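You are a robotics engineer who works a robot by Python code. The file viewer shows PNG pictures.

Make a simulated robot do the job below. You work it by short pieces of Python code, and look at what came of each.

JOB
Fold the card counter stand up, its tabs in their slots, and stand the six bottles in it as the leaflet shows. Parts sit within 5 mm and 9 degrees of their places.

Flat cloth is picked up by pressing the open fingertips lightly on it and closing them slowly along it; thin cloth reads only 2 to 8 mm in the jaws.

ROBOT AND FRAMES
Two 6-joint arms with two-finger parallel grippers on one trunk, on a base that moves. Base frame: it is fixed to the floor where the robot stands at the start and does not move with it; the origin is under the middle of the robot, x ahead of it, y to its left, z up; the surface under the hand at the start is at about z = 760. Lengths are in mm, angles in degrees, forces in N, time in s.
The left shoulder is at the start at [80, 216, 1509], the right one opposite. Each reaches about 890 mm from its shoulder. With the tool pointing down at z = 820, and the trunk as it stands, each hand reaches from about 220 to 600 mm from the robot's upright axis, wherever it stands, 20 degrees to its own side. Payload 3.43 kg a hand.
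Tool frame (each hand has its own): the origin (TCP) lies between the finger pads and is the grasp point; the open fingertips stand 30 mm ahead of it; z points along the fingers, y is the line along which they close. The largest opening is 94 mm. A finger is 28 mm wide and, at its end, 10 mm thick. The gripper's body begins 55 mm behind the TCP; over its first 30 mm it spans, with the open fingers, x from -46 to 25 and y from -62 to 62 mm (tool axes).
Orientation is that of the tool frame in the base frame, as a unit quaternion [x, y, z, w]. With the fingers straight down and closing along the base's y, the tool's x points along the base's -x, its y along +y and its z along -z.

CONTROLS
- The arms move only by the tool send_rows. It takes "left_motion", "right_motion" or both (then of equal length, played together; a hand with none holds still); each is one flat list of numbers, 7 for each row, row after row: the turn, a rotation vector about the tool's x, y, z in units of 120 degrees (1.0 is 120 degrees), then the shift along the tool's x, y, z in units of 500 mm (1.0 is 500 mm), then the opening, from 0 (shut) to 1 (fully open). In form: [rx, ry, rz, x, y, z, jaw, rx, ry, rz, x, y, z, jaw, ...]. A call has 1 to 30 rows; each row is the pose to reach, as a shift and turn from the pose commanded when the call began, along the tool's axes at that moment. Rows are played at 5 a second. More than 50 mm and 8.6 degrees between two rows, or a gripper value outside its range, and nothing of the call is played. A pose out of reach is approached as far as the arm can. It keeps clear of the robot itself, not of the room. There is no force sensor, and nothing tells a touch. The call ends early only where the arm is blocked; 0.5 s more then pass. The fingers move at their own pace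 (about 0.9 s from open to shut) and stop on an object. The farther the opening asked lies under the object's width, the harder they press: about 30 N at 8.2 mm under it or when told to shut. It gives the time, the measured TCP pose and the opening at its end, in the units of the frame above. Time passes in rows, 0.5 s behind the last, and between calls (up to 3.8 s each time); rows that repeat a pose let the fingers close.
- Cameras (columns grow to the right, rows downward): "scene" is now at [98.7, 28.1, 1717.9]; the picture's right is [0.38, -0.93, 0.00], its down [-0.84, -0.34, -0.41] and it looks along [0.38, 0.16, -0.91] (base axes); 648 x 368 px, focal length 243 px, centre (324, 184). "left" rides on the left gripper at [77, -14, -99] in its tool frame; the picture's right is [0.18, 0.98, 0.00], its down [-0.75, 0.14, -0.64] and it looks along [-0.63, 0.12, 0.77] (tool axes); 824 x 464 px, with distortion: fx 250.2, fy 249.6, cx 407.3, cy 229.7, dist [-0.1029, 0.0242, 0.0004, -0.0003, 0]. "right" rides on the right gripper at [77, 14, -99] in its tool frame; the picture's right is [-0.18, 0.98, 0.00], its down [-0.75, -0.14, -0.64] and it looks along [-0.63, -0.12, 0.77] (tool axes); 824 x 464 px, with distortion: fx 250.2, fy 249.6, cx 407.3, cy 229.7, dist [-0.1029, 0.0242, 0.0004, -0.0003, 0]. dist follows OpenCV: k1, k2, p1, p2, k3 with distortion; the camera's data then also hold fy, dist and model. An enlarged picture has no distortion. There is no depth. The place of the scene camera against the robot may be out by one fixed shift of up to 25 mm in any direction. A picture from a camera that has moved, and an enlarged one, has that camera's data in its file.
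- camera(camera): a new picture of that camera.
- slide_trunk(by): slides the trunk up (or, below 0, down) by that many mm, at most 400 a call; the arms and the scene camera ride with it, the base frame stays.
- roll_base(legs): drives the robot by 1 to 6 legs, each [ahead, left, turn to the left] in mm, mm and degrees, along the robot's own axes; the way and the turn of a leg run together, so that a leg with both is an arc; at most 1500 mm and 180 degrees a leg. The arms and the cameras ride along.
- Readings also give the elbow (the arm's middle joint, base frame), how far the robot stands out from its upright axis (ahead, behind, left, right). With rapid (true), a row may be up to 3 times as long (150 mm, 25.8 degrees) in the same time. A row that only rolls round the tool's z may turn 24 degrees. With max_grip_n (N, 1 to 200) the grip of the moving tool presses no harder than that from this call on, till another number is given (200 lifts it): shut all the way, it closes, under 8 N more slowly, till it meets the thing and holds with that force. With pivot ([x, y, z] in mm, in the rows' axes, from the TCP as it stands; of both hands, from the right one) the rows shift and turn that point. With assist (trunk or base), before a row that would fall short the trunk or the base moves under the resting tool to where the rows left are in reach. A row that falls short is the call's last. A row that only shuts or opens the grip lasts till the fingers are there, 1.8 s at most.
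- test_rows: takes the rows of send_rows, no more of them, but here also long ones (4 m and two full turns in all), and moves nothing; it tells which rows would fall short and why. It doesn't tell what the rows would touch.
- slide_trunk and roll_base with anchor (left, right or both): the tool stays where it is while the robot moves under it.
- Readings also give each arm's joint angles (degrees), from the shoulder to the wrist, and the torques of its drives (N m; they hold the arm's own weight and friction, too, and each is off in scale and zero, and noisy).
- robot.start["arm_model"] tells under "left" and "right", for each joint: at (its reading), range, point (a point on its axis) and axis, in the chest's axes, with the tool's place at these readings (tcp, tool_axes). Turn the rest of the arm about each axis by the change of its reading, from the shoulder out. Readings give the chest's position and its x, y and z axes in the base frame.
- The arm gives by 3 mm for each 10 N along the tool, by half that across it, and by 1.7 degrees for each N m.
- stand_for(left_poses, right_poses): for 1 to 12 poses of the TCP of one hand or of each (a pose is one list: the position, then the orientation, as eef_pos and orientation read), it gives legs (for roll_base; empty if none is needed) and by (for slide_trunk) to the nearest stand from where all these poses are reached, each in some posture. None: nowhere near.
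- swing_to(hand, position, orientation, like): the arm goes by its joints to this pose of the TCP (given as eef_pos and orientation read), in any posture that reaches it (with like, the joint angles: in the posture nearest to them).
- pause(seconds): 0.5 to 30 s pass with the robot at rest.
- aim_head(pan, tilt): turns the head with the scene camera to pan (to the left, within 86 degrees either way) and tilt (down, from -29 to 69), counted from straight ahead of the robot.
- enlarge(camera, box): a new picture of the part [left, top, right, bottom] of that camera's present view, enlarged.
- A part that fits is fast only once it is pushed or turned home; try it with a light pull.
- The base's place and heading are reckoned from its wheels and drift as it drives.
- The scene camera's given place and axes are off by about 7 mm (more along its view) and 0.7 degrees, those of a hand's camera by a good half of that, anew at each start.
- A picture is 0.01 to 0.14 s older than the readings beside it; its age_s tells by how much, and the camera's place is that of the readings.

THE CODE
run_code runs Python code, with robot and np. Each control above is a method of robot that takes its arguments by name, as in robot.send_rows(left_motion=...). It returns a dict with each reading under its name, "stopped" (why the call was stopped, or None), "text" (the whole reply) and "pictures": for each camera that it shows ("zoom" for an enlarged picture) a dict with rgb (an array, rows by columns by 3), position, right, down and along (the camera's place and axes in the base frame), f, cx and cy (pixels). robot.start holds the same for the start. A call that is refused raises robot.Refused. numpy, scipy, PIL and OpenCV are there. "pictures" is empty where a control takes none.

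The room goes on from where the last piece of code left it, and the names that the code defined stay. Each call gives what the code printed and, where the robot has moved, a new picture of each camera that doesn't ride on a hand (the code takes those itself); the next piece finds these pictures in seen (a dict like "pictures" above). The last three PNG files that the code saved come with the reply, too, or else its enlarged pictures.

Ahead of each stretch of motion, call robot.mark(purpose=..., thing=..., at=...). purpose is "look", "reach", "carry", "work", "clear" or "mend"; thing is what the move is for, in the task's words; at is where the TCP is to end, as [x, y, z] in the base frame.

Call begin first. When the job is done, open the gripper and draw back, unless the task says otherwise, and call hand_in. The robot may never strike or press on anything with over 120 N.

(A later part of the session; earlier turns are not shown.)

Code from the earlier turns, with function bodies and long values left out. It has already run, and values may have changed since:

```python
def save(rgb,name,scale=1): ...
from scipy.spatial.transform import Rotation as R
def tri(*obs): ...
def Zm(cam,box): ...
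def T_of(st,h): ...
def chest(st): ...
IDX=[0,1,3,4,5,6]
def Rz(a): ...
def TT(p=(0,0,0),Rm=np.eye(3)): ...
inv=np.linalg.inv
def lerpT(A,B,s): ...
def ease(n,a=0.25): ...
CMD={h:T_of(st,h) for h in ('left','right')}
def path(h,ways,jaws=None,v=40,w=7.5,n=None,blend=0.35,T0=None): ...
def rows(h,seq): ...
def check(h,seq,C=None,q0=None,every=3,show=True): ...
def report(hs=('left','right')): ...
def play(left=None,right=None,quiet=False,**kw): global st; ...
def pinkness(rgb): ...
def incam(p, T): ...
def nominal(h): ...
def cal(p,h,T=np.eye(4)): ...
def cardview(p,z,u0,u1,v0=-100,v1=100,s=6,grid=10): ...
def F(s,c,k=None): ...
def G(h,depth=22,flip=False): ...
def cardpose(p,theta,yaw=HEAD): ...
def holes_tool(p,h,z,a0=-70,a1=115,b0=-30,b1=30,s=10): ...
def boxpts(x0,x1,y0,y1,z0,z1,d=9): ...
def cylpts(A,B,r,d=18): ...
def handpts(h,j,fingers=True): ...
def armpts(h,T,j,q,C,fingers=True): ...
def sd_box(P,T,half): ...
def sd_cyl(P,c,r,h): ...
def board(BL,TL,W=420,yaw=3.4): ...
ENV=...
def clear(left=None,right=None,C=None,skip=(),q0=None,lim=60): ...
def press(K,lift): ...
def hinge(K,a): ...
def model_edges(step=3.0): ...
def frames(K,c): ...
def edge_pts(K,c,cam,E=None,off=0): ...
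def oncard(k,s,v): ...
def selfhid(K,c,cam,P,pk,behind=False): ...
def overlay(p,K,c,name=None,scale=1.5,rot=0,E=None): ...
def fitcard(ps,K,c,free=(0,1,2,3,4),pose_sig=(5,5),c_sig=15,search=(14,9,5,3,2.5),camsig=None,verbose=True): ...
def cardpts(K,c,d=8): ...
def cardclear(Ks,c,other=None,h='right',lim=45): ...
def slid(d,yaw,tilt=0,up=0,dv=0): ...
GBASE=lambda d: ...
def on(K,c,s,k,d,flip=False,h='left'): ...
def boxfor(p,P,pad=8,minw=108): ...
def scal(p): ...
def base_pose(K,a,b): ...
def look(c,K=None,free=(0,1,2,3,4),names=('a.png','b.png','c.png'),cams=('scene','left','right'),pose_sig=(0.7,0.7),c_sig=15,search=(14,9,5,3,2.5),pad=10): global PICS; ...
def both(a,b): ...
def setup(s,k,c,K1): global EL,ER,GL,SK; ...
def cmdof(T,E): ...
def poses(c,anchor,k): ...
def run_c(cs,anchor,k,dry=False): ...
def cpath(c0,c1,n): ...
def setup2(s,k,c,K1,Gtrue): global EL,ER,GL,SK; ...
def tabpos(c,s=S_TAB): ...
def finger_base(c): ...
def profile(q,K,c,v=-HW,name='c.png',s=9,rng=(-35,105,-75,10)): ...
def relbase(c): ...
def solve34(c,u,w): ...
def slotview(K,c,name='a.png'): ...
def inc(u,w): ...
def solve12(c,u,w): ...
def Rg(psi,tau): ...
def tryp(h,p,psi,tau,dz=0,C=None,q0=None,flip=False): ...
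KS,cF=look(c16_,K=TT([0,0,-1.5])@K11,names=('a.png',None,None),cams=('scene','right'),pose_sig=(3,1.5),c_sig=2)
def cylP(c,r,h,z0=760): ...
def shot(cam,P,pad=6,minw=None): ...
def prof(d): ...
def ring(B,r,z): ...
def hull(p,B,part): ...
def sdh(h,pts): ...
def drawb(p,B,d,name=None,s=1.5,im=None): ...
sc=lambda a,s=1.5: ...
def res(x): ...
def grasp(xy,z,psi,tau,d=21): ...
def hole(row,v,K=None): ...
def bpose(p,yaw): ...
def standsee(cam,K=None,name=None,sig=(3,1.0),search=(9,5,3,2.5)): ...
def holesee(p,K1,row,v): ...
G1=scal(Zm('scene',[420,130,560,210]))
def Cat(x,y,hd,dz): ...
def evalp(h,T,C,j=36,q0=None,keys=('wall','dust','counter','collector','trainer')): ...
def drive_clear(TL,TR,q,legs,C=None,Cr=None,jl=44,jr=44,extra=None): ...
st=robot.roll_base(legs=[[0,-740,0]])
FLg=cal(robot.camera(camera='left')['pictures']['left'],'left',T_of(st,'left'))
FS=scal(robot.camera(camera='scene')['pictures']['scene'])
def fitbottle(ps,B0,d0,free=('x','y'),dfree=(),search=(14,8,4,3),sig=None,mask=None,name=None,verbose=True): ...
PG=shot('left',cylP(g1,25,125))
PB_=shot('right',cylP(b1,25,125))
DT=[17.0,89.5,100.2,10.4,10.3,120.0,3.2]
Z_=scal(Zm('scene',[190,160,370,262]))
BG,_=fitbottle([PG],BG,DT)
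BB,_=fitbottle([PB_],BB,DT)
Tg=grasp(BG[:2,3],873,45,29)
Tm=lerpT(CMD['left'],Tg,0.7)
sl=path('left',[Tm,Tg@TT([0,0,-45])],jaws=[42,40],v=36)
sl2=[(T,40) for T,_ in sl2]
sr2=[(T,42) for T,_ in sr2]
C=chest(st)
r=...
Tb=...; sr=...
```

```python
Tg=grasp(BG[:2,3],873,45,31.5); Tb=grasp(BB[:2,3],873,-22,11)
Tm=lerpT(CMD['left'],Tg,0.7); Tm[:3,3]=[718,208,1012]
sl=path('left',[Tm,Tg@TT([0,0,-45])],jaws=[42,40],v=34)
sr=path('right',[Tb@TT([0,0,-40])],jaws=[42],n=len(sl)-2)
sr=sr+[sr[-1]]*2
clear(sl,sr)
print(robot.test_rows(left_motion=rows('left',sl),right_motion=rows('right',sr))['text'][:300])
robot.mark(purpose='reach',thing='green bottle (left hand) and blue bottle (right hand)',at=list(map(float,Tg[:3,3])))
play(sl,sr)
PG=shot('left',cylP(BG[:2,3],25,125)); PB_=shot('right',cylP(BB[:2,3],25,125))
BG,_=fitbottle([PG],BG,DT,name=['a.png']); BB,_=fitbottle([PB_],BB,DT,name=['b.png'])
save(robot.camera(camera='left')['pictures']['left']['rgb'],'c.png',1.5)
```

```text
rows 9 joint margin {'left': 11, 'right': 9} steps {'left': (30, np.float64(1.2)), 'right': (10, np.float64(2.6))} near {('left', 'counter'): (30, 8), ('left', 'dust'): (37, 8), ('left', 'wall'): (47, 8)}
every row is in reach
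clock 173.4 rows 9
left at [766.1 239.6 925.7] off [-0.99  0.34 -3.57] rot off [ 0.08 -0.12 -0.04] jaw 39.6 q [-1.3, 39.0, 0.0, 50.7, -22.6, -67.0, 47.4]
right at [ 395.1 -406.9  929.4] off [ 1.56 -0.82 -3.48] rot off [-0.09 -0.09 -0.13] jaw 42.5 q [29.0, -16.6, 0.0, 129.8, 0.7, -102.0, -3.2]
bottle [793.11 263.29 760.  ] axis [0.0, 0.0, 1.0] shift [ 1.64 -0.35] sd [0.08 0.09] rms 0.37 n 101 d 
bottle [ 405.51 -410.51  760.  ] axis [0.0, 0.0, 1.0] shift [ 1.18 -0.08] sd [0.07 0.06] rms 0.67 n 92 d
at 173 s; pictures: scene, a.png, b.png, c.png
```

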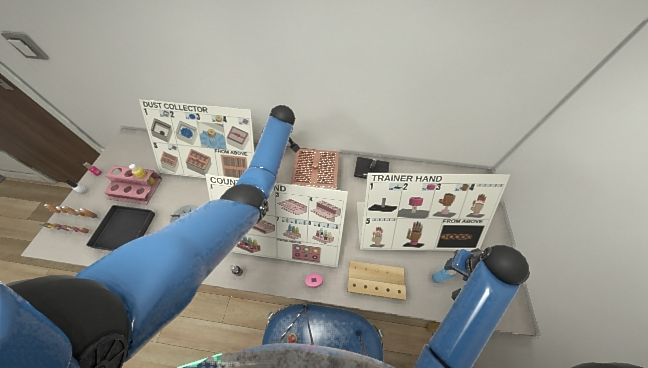

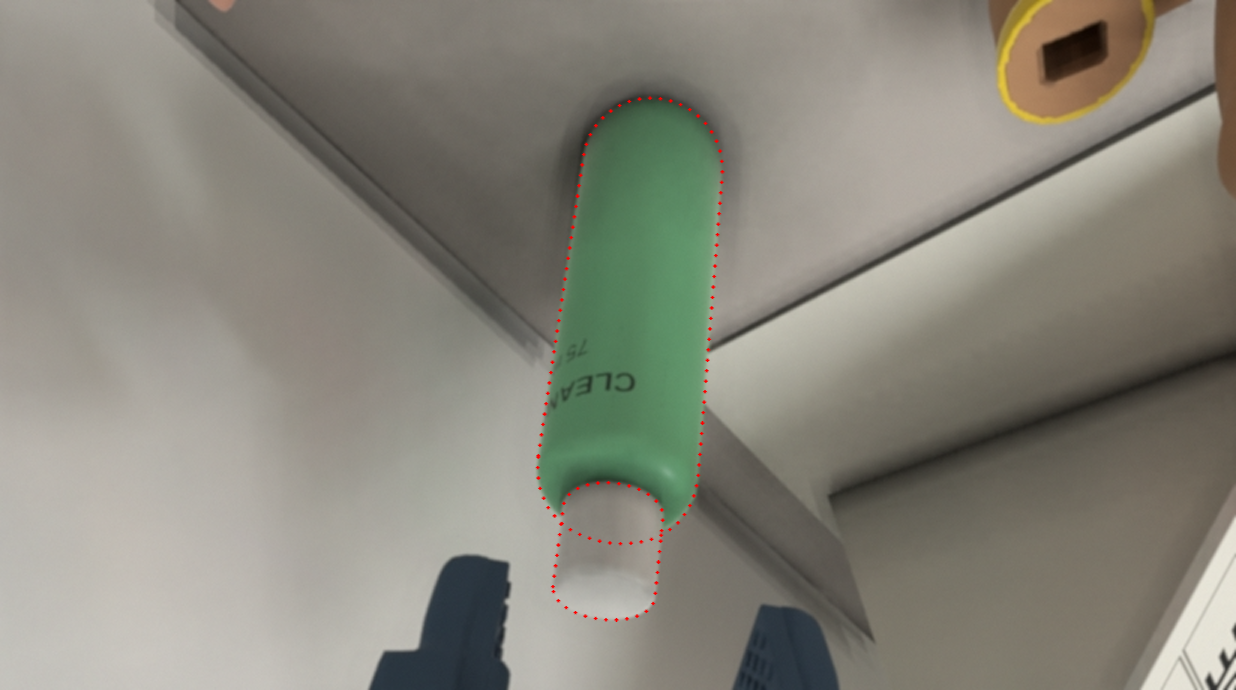

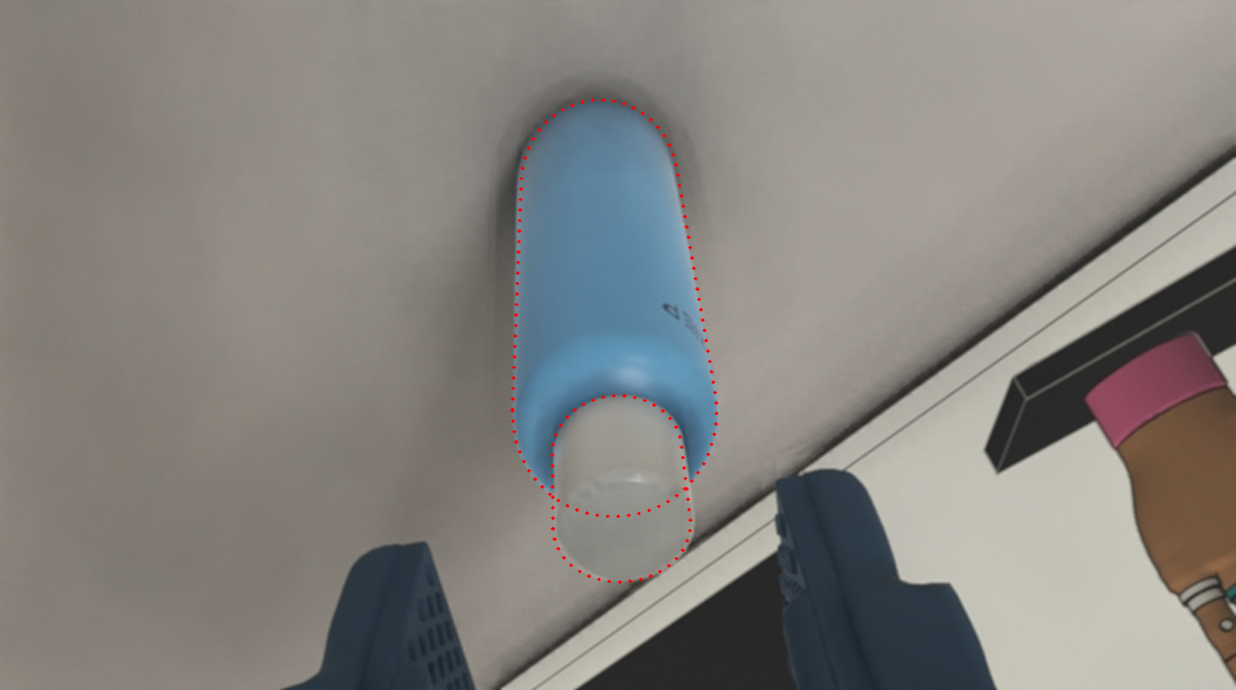

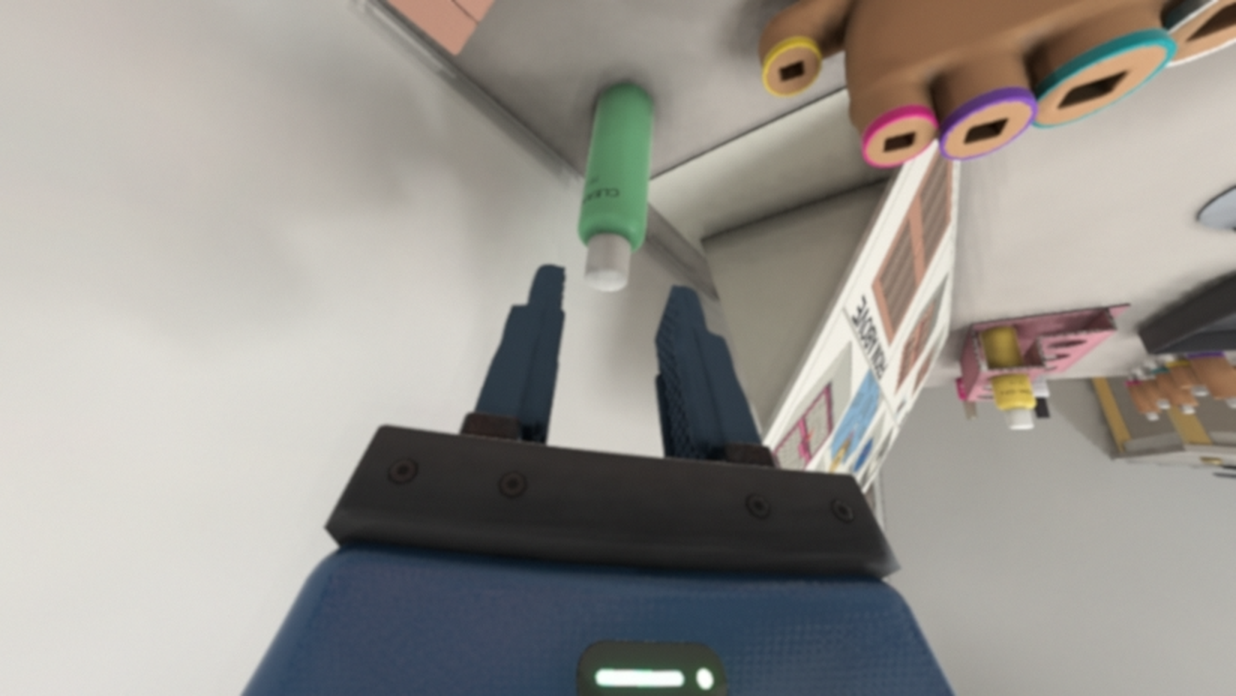

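```python
Tg=grasp(BG[:2,3],876.8,45,31.5); Tb=grasp(BB[:2,3],874.2,-22,11)
Tg[:2,3]+=[0.5,0]; Tb[:2,3]+=[-0.8,0.4]
sl=path('left',[Tg],jaws=[36],n=5); sr=path('right',[Tb],jaws=[36],n=5)
clear(sl,sr)
play(sl,sr)
PG=shot('left',cylP(BG[:2,3],25,125)); PB_=shot('right',cylP(BB[:2,3],25,125))
BG2,_=fitbottle([PG],BG,DT,name=['a.png'],search=(6,4,3)); BB2,_=fitbottle([PB_],BB,DT,name=['b.png'],search=(6,4,3))
for h,B in (('left',BG2),('right',BB2)): print(h,inv(T_of(st,h))@B@np.r_[0,0,112,1])
```

```text
rows 5 joint margin {'left': 24, 'right': 13} steps {'left': (11, np.float64(0.0)), 'right': (10, np.float64(0.0))} near {('left', 'wall'): (28, 4), ('left', 'dust'): (24, 4), ('left', 'counter'): (30, 0), ('left', 'collector'): (53, 4)}
clock 175.0 rows 5
left at [785.7 253.6 892.7] off [-0.15 -1.93 -2.01] rot off [ 0.05  0.02 -0.17] jaw 36.4 q [0.0, 49.2, 0.0, 25.2, -25.8, -52.6, 53.2]
right at [ 400.9 -409.1  892.2] off [-0.1  -0.49 -2.61] rot off [-0.07  0.02 -0.13] jaw 37.0 q [28.6, -16.6, 0.0, 122.9, 0.6, -95.3, -3.0]
bottle [793.79 262.66 760.  ] axis [0.0, 0.0, 1.0] shift [ 0.68 -0.63] sd [0.08 0.1 ] rms 0.41 n 95 d 
bottle [ 403.55 -410.1   760.  ] axis [0.0, 0.0, 1.0] shift [-1.96  0.42] sd [0.08 0.06] rms 0.71 n 102 d 
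left [ 0.48  0.7  23.99  1.  ]
right [ 1.08  0.1  20.37  1.  ]
at 175 s; pictures: scene, a.png, b.png
```

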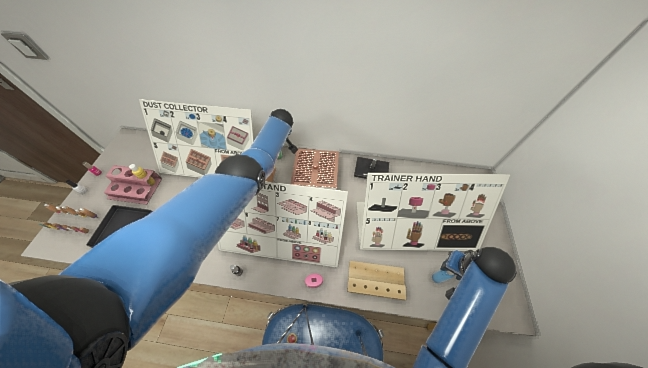

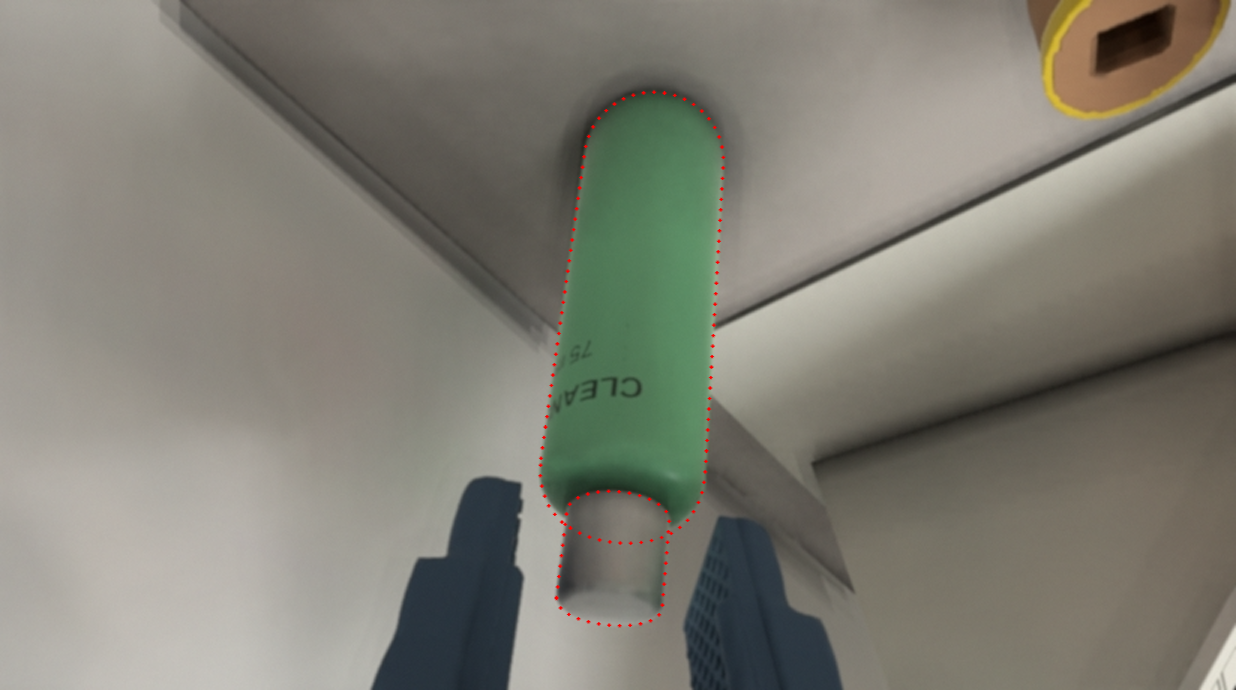

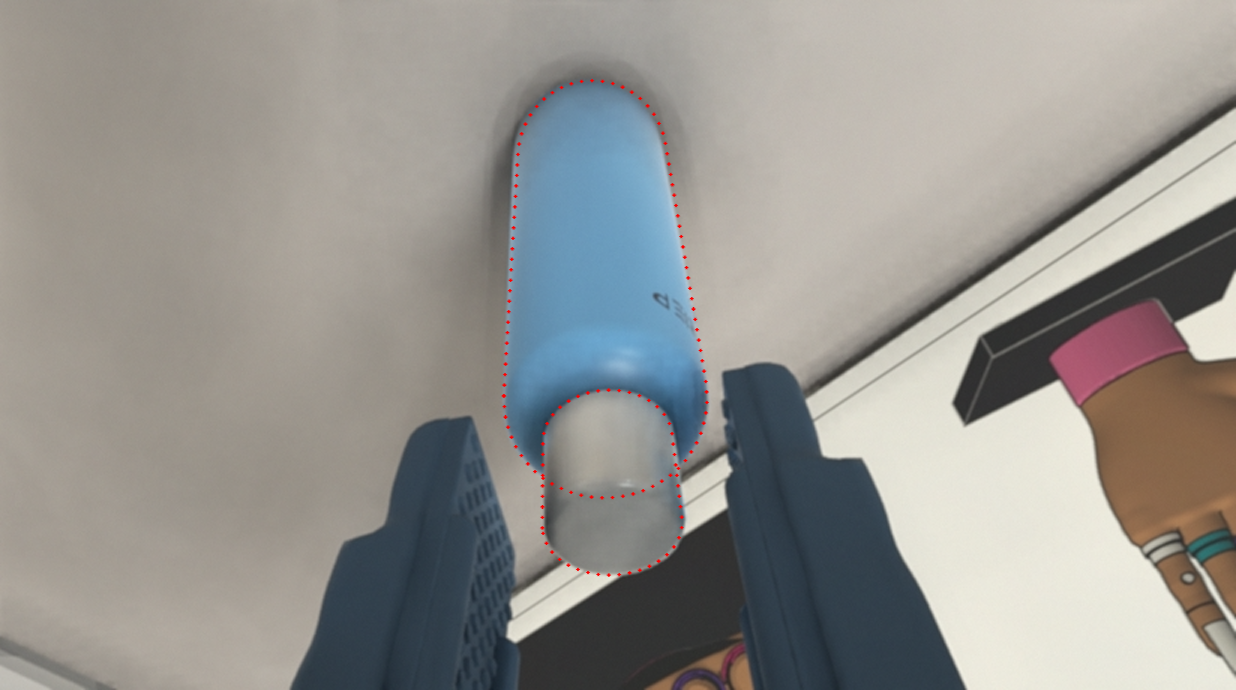

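```python
play([(CMD['left'],0)],[(CMD['right'],0)],max_grip_n=25)
assert 18<st['left_gripper_width']<22 and 18<st['right_gripper_width']<22
BL=inv(T_of(st,'left'))@BG2; BR=inv(T_of(st,'right'))@BB2
relC={h:inv(chest(st))@CMD[h] for h in CMD}
print(st['trunk travel left (down, up)'])
robot.mark(purpose='carry',thing='green bottle and blue bottle',at=list(map(float,CMD['left'][:3,3]+[0,0,100])))
st=robot.slide_trunk(by=100); print(st['stopped'],st['chest position'],st['trunk travel left (down, up)'])
for h in CMD: CMD[h]=chest(st)@relC[h]
report()
def inhand(h,Bt,d,name=None,free=('x','y','z','rx','ry')):
    T=T_of(st,h); B=T@Bt; p=shot(h,cylP(B[:2,3],25,d[5]+5,B[2,3]))
    B1,_=fitbottle([p],B,d,free=free,search=(7,4,3),sig={'x':1.5,'y':1.5,'z':0.7,'rx':1.5,'ry':1.5},name=[name],mask=lambda p,uv,k: np.ones(len(uv),bool) if k==0 else np.abs(uv[:,0]-uv[:,0].mean())<0.6*np.ptp(uv[:,0])/2)
    return inv(T)@B1
BL1=inhand('left',BL,DT,'a.png'); BR1=inhand('right',BR,DT,'b.png')
print((inv(BL)@BL1)[:3,3],(inv(BR)@BR1)[:3,3])
```

```text
clock 176.9 rows 1
left at [785.4 253.5 893. ] off [-0.45 -2.03 -1.71] rot off [-0.05 -0.02 -0.2 ] jaw 19.4 q [0.1, 49.5, 0.0, 24.5, -25.7, -52.2, 53.2]
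right at [ 402.  -408.8  894.1] off [ 1.   -0.19 -0.71] rot off [ 0.05 -0.   -0.12] jaw 19.5 q [28.7, -16.7, 0.0, 123.1, 0.6, -95.4, -3.0]
[-729.0, 111.0]
None [51.1, -78.9, 1498.4] [-829.0, 11.0]
left at [785.3 255.2 991.7] off [-2.25 -0.35 -4.97] rot off [ 0.18  0.04 -0.24] jaw 19.4 q [0.1, 49.6, 0.0, 24.2, -25.9, -52.1, 53.4]
right at [ 402.5 -409.5  992.3] off [-0.19 -0.9  -4.69] rot off [ 0.04 -0.03 -0.12] jaw 19.5 q [28.8, -16.6, 0.0, 122.9, 0.6, -95.3, -3.1]
bottle [793.06 264.98 858.76] axis [0.0062, -0.0087, 0.9999] shift [ 0.09 -0.44  0.03  0.27  0.26] sd [0.28 0.35 0.21 0.16 0.14] rms 0.21 n 76 d 
bottle [ 405.25 -410.89  859.71] axis [-0.0005, 0.0037, 1.0] shift [ 1.14  0.32  1.51 -0.21 -0.03] sd [0.26 0.19 0.32 0.11 0.12] rms 0.37 n 65 d 
[-0.41  0.08  0.03] [ 1.2  -0.09  1.51]
at 179 s; pictures: scene, a.png, b.png
```

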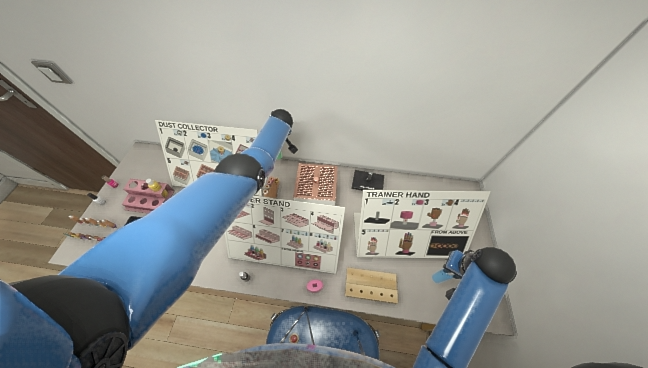

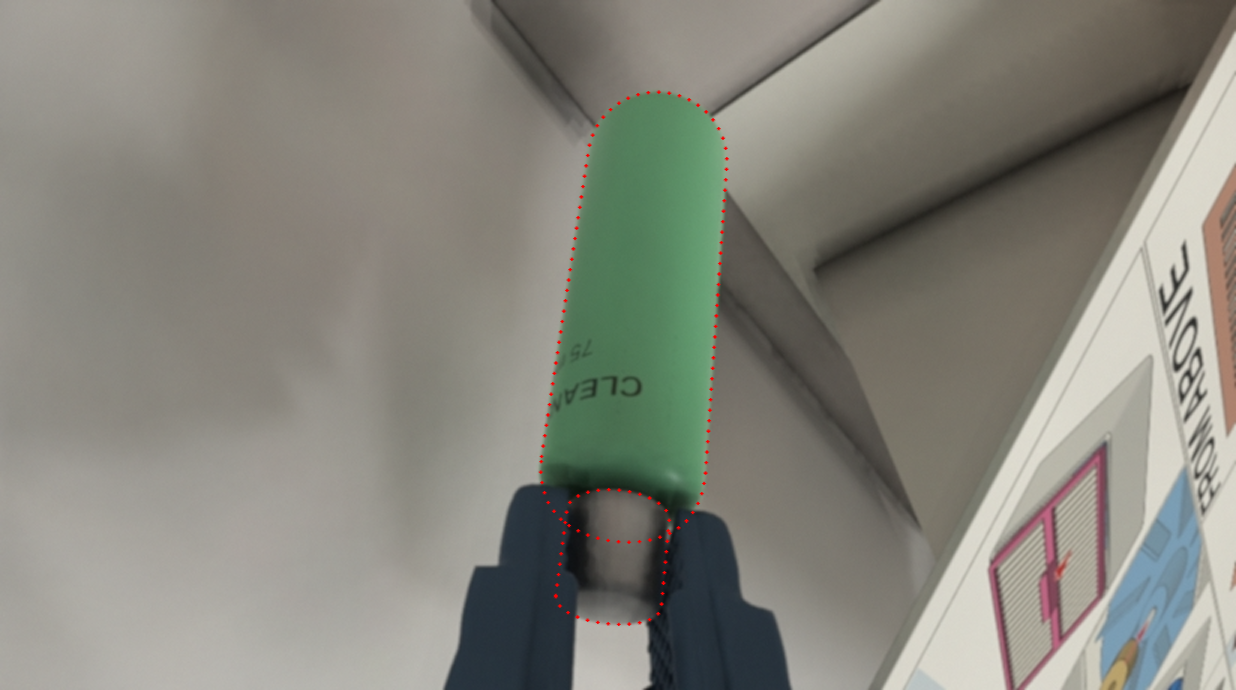

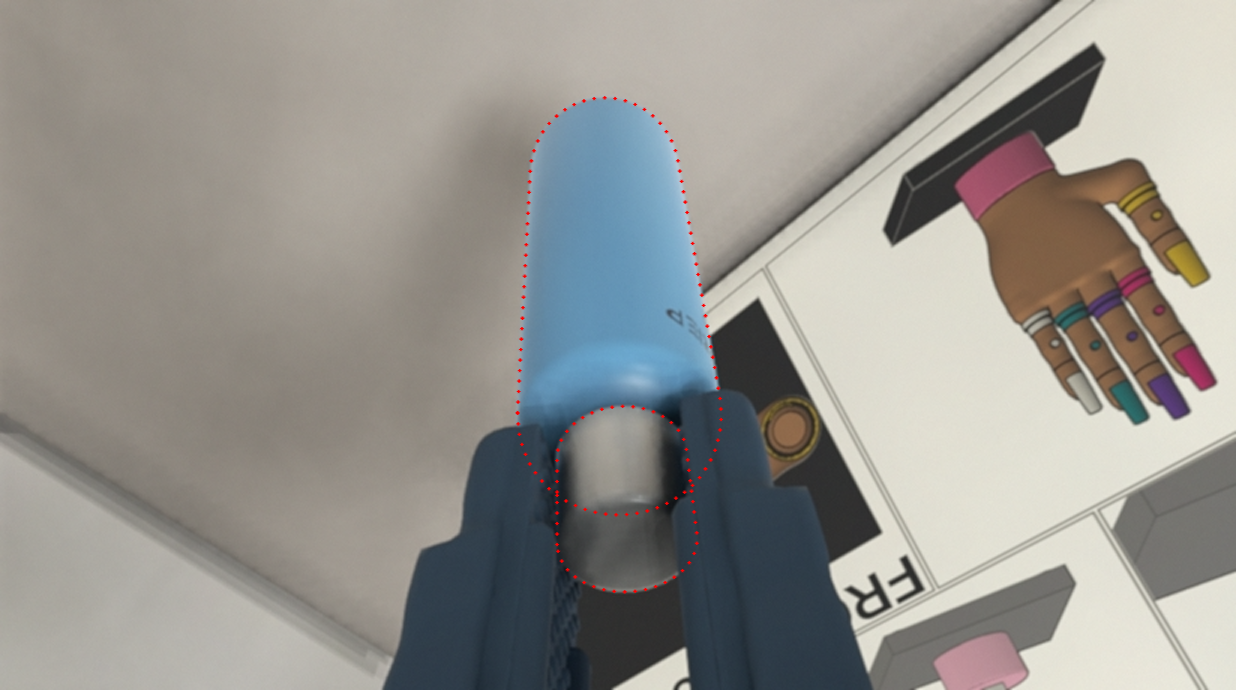

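```python
BL,BR=BL1,BR1
for h in CMD:
    CMD[h][:3,3]=T_of(st,h)[:3,3]+[0.3,0.5,1.5]
def upright(B,p,dyaw=0):
    """bottle pose at p, exactly upright, turned by dyaw about the vertical"""
    a=B[:3,2]; Rm=R.from_rotvec(np.cross(a,[0,0,1.])).as_matrix(); return TT(p,Rz(dyaw)@Rm@B[:3,:3])
def bpts(B,d): return np.vstack([ring(B,r,z)[::8] for r,z in [(d[0],z) for z in np.linspace(0,d[1],6)]+[(d[3],d[5])]])
def bclear(seq,Bt,d,skip=(),lim=60):
    best={}
    for i,(T,_) in enumerate(seq):
        P=bpts(T@Bt,d)
        for k,f in ENV.items():
            if k in skip: continue
            v=f(P).min()
            if v<best.get(k,(lim,))[0]: best[k]=(round(float(v)),i)
    return best
ENV['block']=lambda P: sd_box(P,TT([355,-215,790],Rz(8)),np.array([65,110,30]))
Cr2=TT([*st['robot x, y, heading'][:2],0],Rz(st['robot x, y, heading'][2]))
Bg=CMD['left']@BL; Bb=CMD['right']@BR
TL1=upright(Bg,[765,240,905],-2)@inv(BL); TL2=upright(Bg,(Cr2@np.r_[590,200,930,1])[:3],-30)@inv(BL)
TR2=upright(Bb,(Cr2@np.r_[322,-325,895,1])[:3],0)@inv(BR)
sl=[(T,0) for T,_ in path('left',[TL1,TL2],v=36)]; sr=[(T,0) for T,_ in path('right',[TR2],n=5)]
q=clear(sl,sr); print(bclear(sl,BL,DT),bclear(sr,BR,DT))
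print(robot.test_rows(left_motion=rows('left',sl),right_motion=rows('right',sr+[sr[-1]]*(len(sl)-len(sr))))['text'][:300])
print(drive_clear(TL2,TR2,q,[0,738,0],jl=20,jr=20,extra={'green':bpts(TL2@BL,DT),'blue':bpts(TR2@BR,DT)}))
```

```text
rows 8 joint margin {'left': 32, 'right': 14} steps {'left': (35, np.float64(6.1)), 'right': (12, np.float64(0.1))} near {('left', 'wall'): (44, 0), ('left', 'dust'): (38, 0), ('left', 'counter'): (50, 5)}
{'wall': (47, 0), 'dust': (46, 0), 'trainer': (54, 3)} {}
every row is in reach
{('left', 'counter'): (57, 0.0), ('green', 'collector'): (70, 0.0), ('green', 'trainer'): (66, 0.21), ('blue', 'block'): (75, 0.36), ('green', 'dust'): (82, 0.36), ('blue', 'counter'): (49, 0.41), ('green', 'yellow'): (46, 0.77), ('blue', 'black'): (54, 0.85)}
at 179 s; pictures: scene
```

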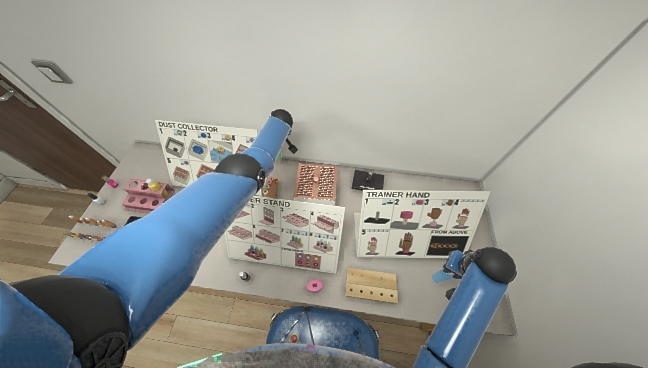

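```python
robot.mark(purpose='carry',thing='green bottle and blue bottle',at=list(map(float,TL2[:3,3])))
ok=play(sl,sr); assert ok
relT={h:inv(T_of(st,h))@CMD[h] for h in CMD}
M=Cr2@TT([0,736,0])@inv(Cr2)
robot.mark(purpose='carry',thing='green bottle and blue bottle',at=list(map(float,(M@CMD['left'])[:3,3])))
st=robot.roll_base(legs=[[0,736,0]])
print(st['stopped'],st['robot x, y, heading'],st['chest position'],st['clock'])
for h in CMD: CMD[h]=T_of(st,h)@relT[h]
report()
KS2,cF2=look(cF,K=KS,names=('a.png',),cams=('scene',),pose_sig=(10,3),c_sig=1,search=(30,20,14,9,5,3),pad=16)
print(KS2)
```

```text
clock 180.8 rows 8
left at [ 614.1  153.1 1062.5] off [ 0.35 -2.43 -0.47] rot off [ 0.14 -0.06 -0.39] jaw 19.4 q [-5.5, 8.0, 0.0, 105.7, -8.5, -83.2, 15.5]
right at [ 387.8 -381.9 1026.3] off [-0.49 -0.75 -1.3 ] rot off [0.16 0.13 0.02] jaw 19.5 q [24.2, -19.4, 0.0, 131.3, 0.1, -101.1, 1.4]
None [8.2, 644.2, 2.5] [9.5, 643.6, 1497.8] 185.5
left at [ 577.6  866.5 1062.7] off [ 0.32 -2.43 -0.48] rot off [ 0.14 -0.06 -0.39] jaw 19.4 q [-5.6, 8.0, 0.0, 105.7, -8.6, -83.2, 15.7]
right at [ 342.5  335.1 1025.8] off [-0.5  -0.74 -1.3 ] rot off [0.16 0.13 0.02] jaw 19.5 q [24.2, -19.3, 0.0, 131.3, 0.1, -101.1, 1.4]
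fit: pose shift [ 1.19  0.94 -1.63 -1.74 -2.57 -0.51] sd [4.78 4.97 3.36 0.63 1.54 0.38]
  creases [ 90.07  89.28  90.1  -89.22  90.51] sd [0.98 0.98 0.98 0.98 1.  ] rms 0.43 pts/panel [[58, 2, 34, 16, 33, 12]]
  cams ['S'] [ 0.08 -0.05 -0.1  -0.03  0.02 -0.01]
[[ -1.    -0.07   0.03 546.17]
 [ -0.07   1.     0.04 787.35]
 [ -0.04   0.03  -1.   823.87]
 [  0.     0.     0.     1.  ]]
at 186 s; pictures: scene, a.png
```

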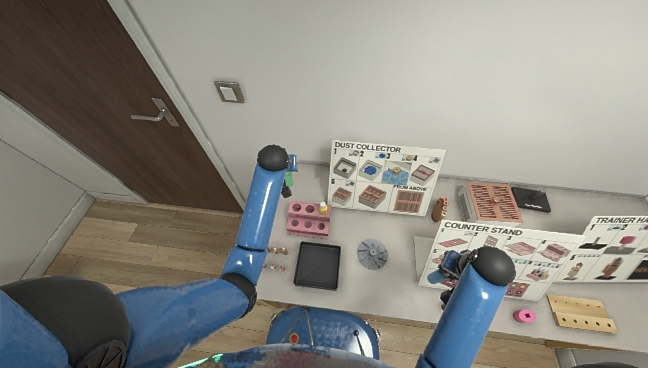

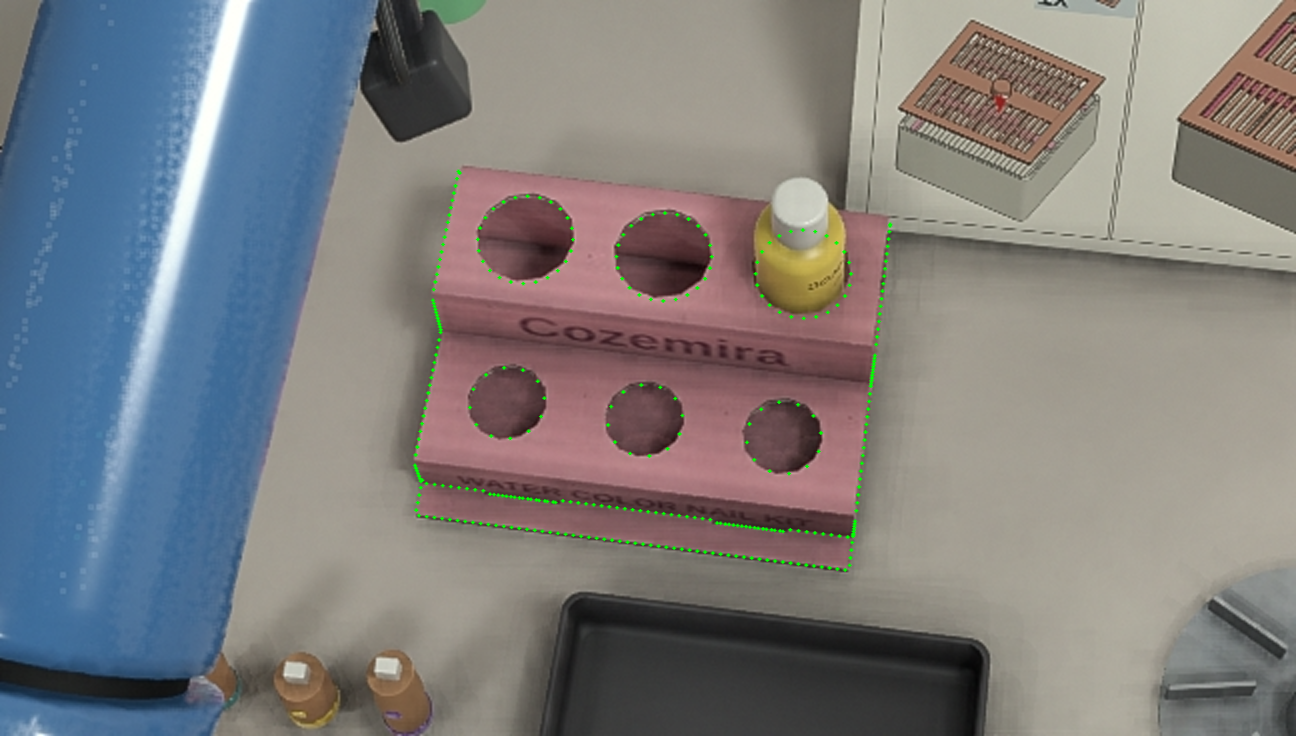

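```python
KS=KS.copy(); KS[:2,3]+=[0,0.5]
hp=hole(0,0); print(hp)
Bg=CMD['left']@BL; Bb=CMD['right']@BR
Tover=upright(Bg,hp+[0,0,16],-22)@inv(BL); Tm=upright(Bg,hp+[6,14,62],-17)@inv(BL)
sl=[(T,0) for T,_ in path('left',[Tm,Tover],n=9)]
TRs=upright(Bb,[425,570,900],38)@inv(BR); TRm=upright(Bb,[350,430,900],15)@inv(BR)
sr=[(T,0) for T,_ in path('right',[TRm,TRs],n=9)]
q=clear(sl,sr); print(bclear(sl,BL,DT),bclear(sr,BR,DT))
t=robot.test_rows(left_motion=rows('left',sl),right_motion=rows('right',sr))['text']; print(t[:300]); assert 'every row' in t
robot.mark(purpose='carry',thing='green bottle',at=list(map(float,Tover[:3,3])))
play(sl,sr)
BL=inhand('left',BL,DT,'a.png'); B=T_of(st,'left')@BL
K1_,p=standsee('left',name='b.png',search=(14,9,5,3,2.5),sig=(4,1)); hs=holesee(p,K1_,0,0); print(hs,hole(0,0,K1_),B[:3,3]-hs,B[:3,2])
```

```text
[547.4  786.98 823.42]
rows 9 joint margin {'left': 32, 'right': 11} steps {'left': (19, np.float64(3.7)), 'right': (36, np.float64(5.7))} near {}
{'yellow': (21, 8), 'stand': (16, 8)} {'counter': (50, 0)}
every row is in reach
clock 187.8 rows 9
left at [535.6 788.  970.5] off [ 0.26 -0.56 -1.89] rot off [ 0.24 -0.1  -0.45] jaw 19.4 q [-12.3, -0.5, 0.0, 99.1, -0.7, -67.0, 1.7]
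right at [ 422.1  570.1 1032.7] off [-0.21  0.99  0.1 ] rot off [ 0.21 -0.12  0.1 ] jaw 19.5 q [-21.0, -4.6, 0.0, 119.4, -1.3, -103.9, 8.1]
bottle [547.78 786.58 837.43] axis [0.0005, -0.0042, 1.0] shift [ 0.15 -0.31 -0.11 -0.    0.13] sd [0.51 0.12 0.29 0.1  0.21] rms 0.38 n 76 d 
fit: pose shift [-3.36 -1.05  1.05  0.15 -0.16  0.38] sd [0.18 0.18 0.19 0.27 0.42 0.15]
  creases [ 89.75  89.69  90.43 -89.19  90.58] sd [] rms 0.27 pts/panel [[0, 4, 34, 22, 3, 0]]
[550.01 786.15 823.42] [550.8  786.13 822.34] [-2.23  0.43 14.01] [ 0. -0.  1.]
at 188 s; pictures: scene, a.png, b.png
```

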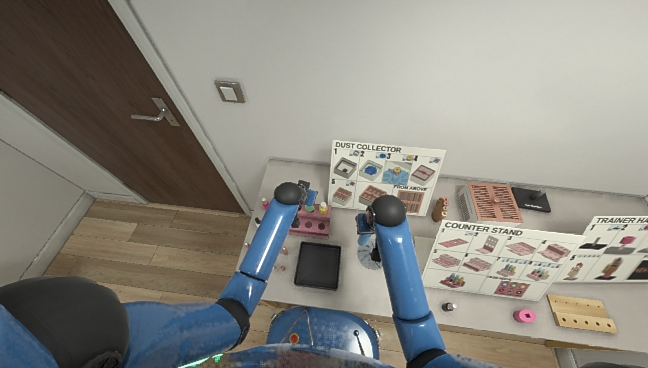

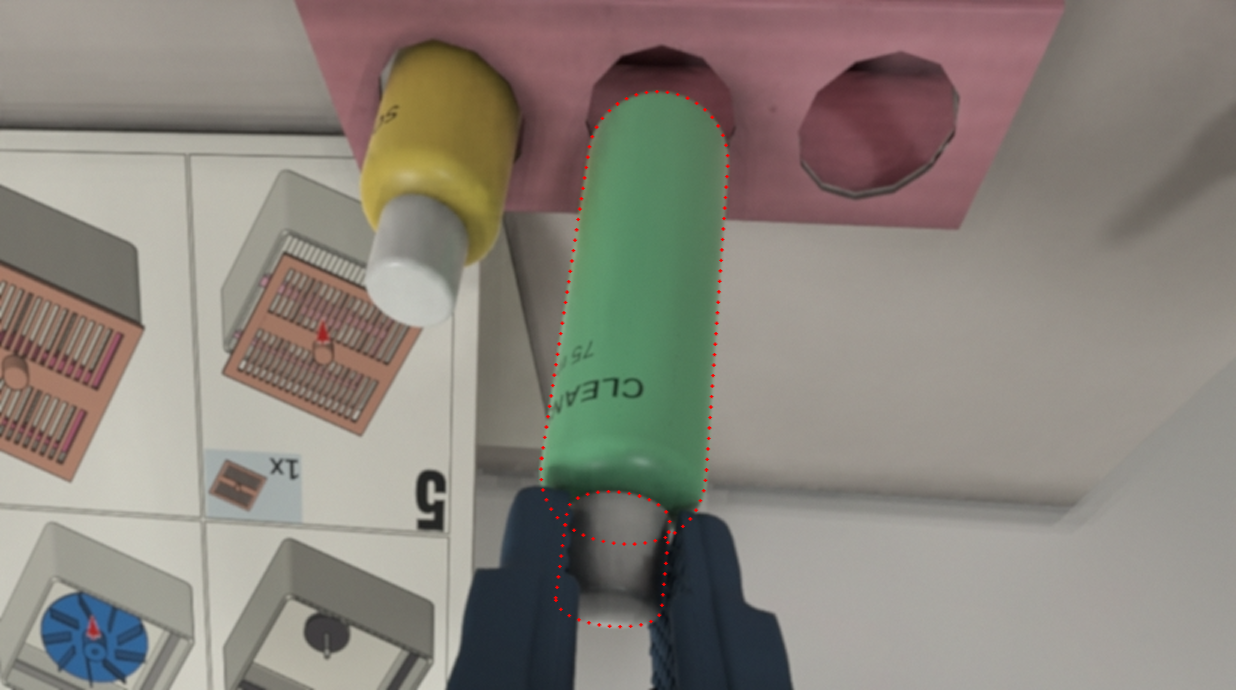

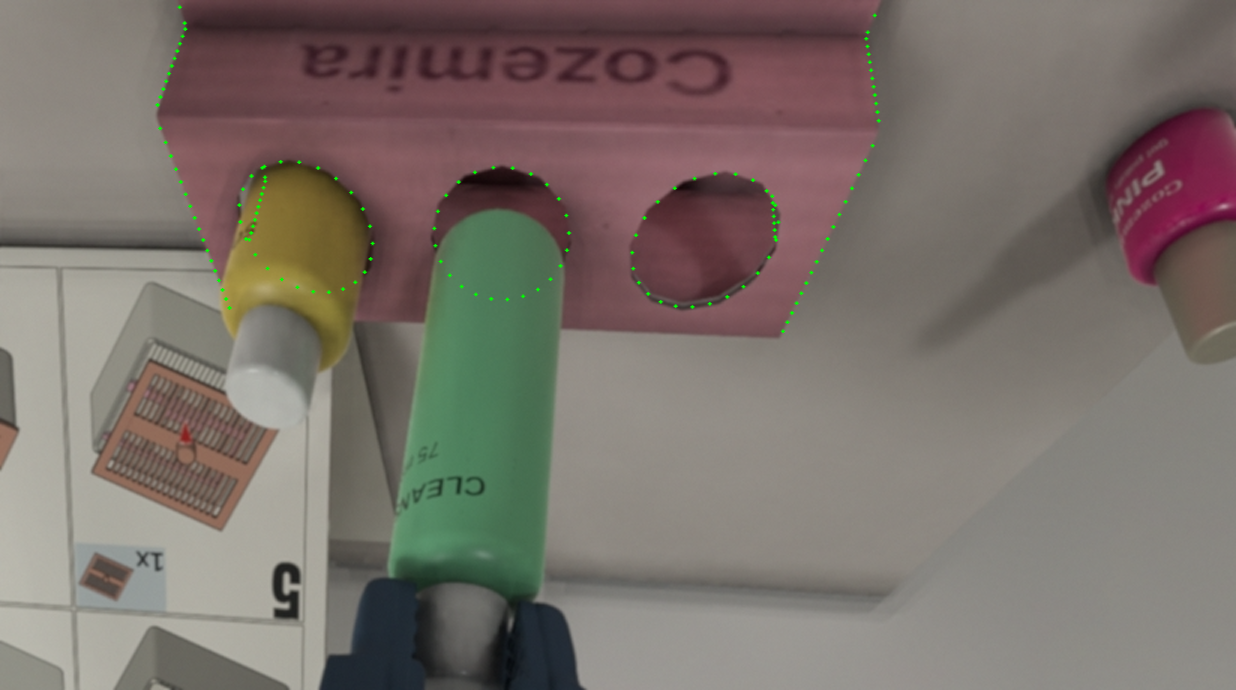

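```python
KS=TT([3.0,-0.9,-0.5])@KS
def dip(h,dxy,dz,n=3):
    T0=CMD[h]; sq=[(TT([dxy[0]*min(1,(i+1)/(n-1)),dxy[1]*min(1,(i+1)/(n-1)),dz*s])@T0,0) for i,s in enumerate(np.array([0.28,0.68,1.0]) if n==3 else ease(n))]
    return play(**{h:sq})
dip('left',(2.6,-0.45),-17)
B=T_of(st,'left')@BL
K1_,p=standsee('left'); hs=holesee(p,K1_,0,0); print(B[:3,3]-hs,B[:3,3]-hole(0,0,K1_))
P3=shot('left',cylP(hs,25,30,810)); drawb(P3,B,DT,'a.png');
```

```text
clock 189.3 rows 3
left at [537.3 787.2 955.8] off [-0.64 -0.91  0.41] rot off [ 0.21 -0.1  -0.34] jaw 19.4 q [-12.3, -0.1, 0.0, 95.9, -0.7, -64.2, 1.9]
fit: pose shift [ 0.88  0.03  0.21  0.21 -0.08  0.33] sd [0.14 0.16 0.17 0.21 0.34 0.14]
  creases [ 89.75  89.69  90.43 -89.19  90.58] sd [] rms 0.29 pts/panel [[0, 6, 37, 22, 5, 0]]
[ 0.11 -0.34 -0.19] [-0.04 -0.33  0.01]
at 189 s; pictures: scene, a.png
```

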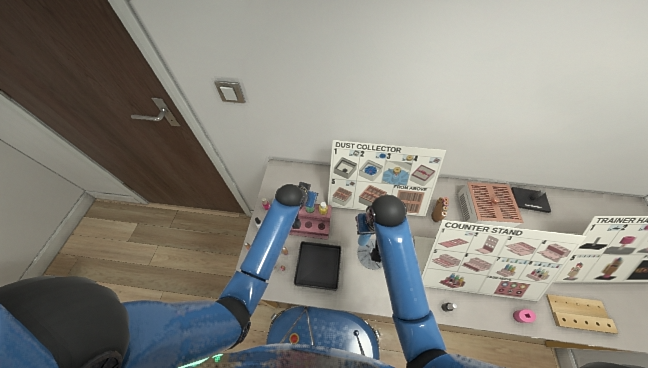

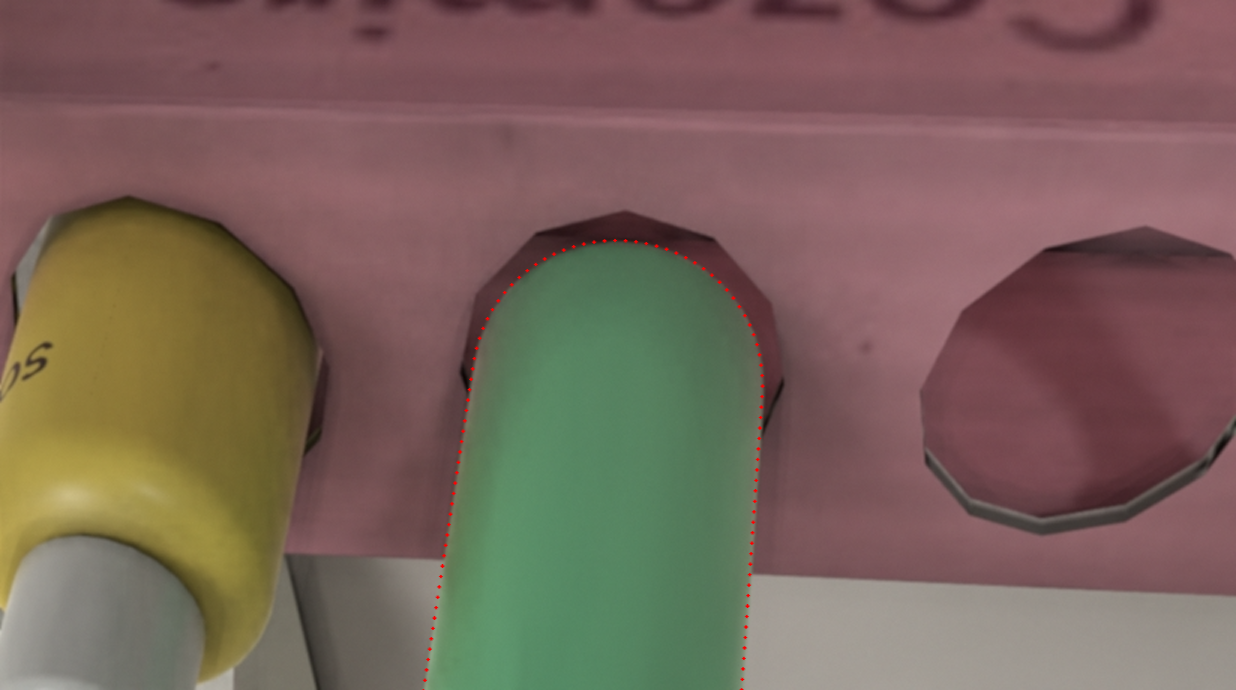

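```python
T0=CMD['left']
sl=[(TT([0,0.3*min(1,s*8),-60.2*s])@T0,0) for s in (0.05,0.14,0.3,0.5,0.7,0.86,0.96,1.0)]
robot.mark(purpose='carry',thing='green bottle',at=list(map(float,sl[-1][0][:3,3])))
play(left=sl)
B=T_of(st,'left')@BL
K1_,p=standsee('left',name='b.png'); print(B[:3,3],B[:3,3]-hole(0,0,K1_))
P3=shot('right',cylP(hs,70,130)); drawb(P3,B,DT,'a.png');
```

```text
clock 191.2 rows 8
left at [536.9 786.4 894.9] off [-1.04 -2.01 -0.29] rot off [ 0.21 -0.1  -0.34] jaw 19.4 q [-12.4, 0.9, 0.0, 83.9, -0.9, -53.3, 2.2]
fit: pose shift [ 0.71 -0.17  1.09  0.24  0.13  0.32] sd [0.12 0.2  0.13 0.21 0.21 0.17]
  creases [ 89.75  89.69  90.43 -89.19  90.58] sd [] rms 0.28 pts/panel [[0, 3, 37, 22, 23, 0]]
[549.08 784.93 761.83] [ -0.62  -0.94 -60.01]
at 191 s; pictures: scene, b.png, a.png
```

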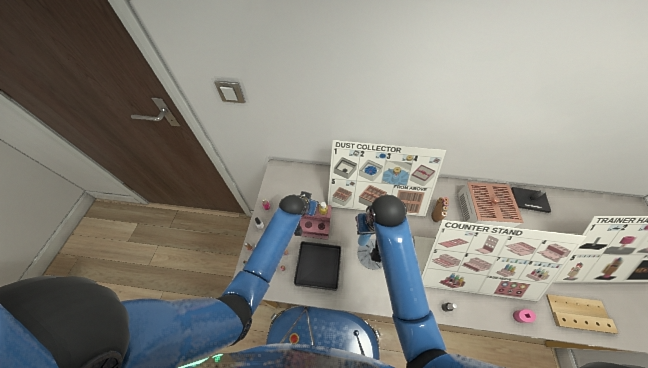

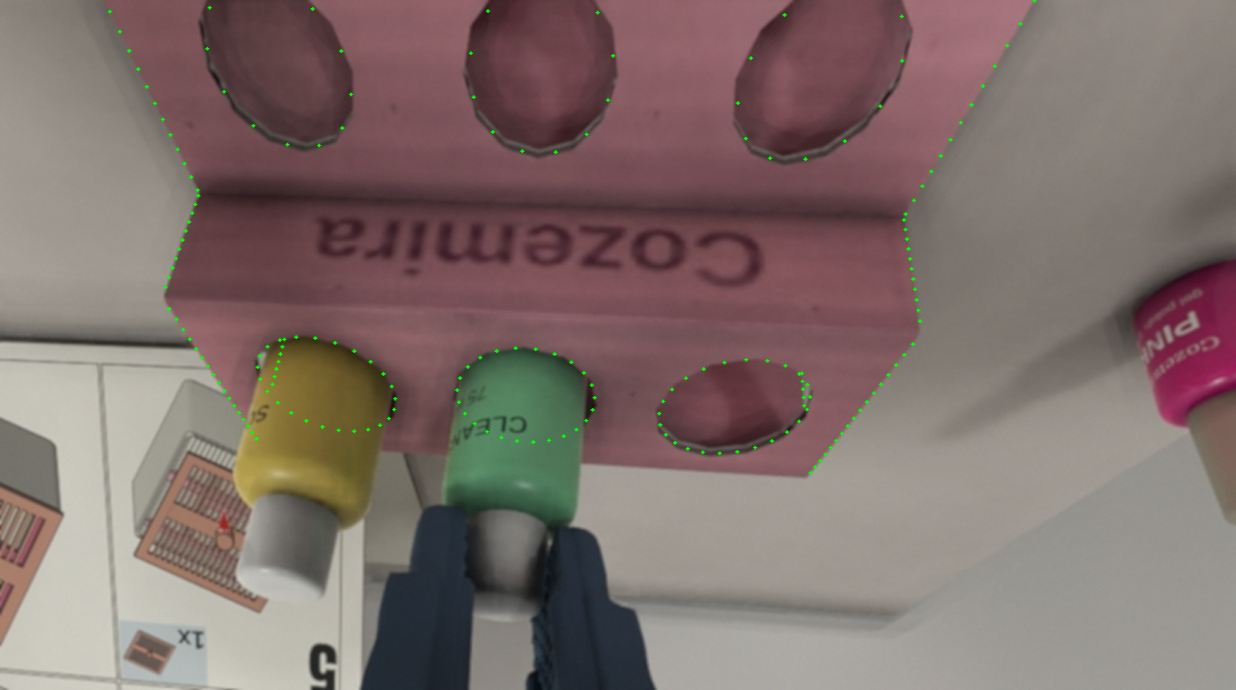

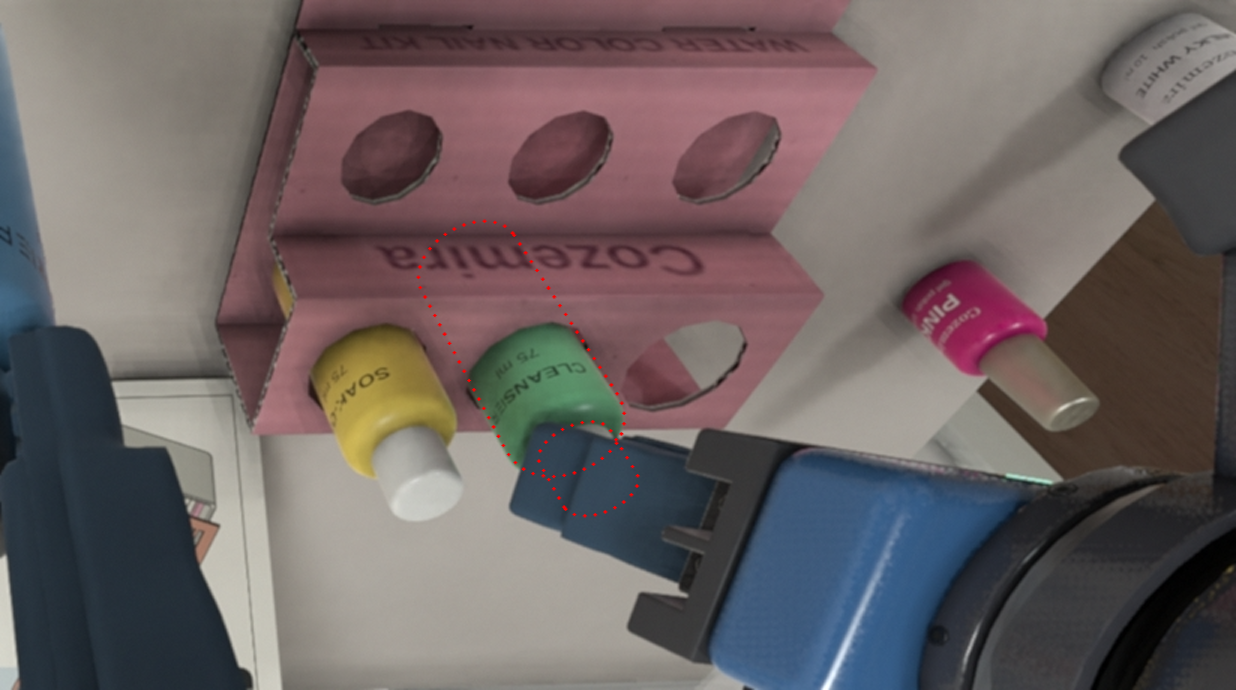

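```python
DS=[13.5,37,44,9.0,7.2,80,2.5]
Pp=shot('right',cylP([550,988],18,90)); Ps=shot('scene',np.vstack([cylP([550,988],18,90),cylP([461,983],18,90)])); Ps['w']=0.5
Pl=shot('left',cylP([550,988],18,90))
BP,DS1=fitbottle([Pp,Pl],TT([551,986,760]),DS,dfree=(0,1,2,3,4,5,6),search=(30,20,14,8,4,3),sig={0:1.5,1:5,2:5,3:1.5,4:1.5,5:6,6:1},name=['a.png','b.png'])
BW,_=fitbottle([Ps],TT([462,981,760]),DS1,search=(20,14,8,4,3),name=['c.png'])
```

```text
bottle [551.44 981.26 760.  ] axis [0.0, 0.0, 1.0] shift [ 0.44 -4.74 -0.12 -3.71 -1.76  2.88  4.74 -9.46  0.78] sd [0.28 0.4  0.04 2.31 0.31 0.09 0.1  0.35 0.61] rms 0.69 n 111 d [13.4 33.3 42.2 11.9 11.9 70.5  3.3]
bottle [463.54 986.83 760.  ] axis [0.0, 0.0, 1.0] shift [1.54 5.83] sd [0.38 0.37] rms 0.46 n 64 d
at 191 s; pictures: a.png, b.png, c.png
```

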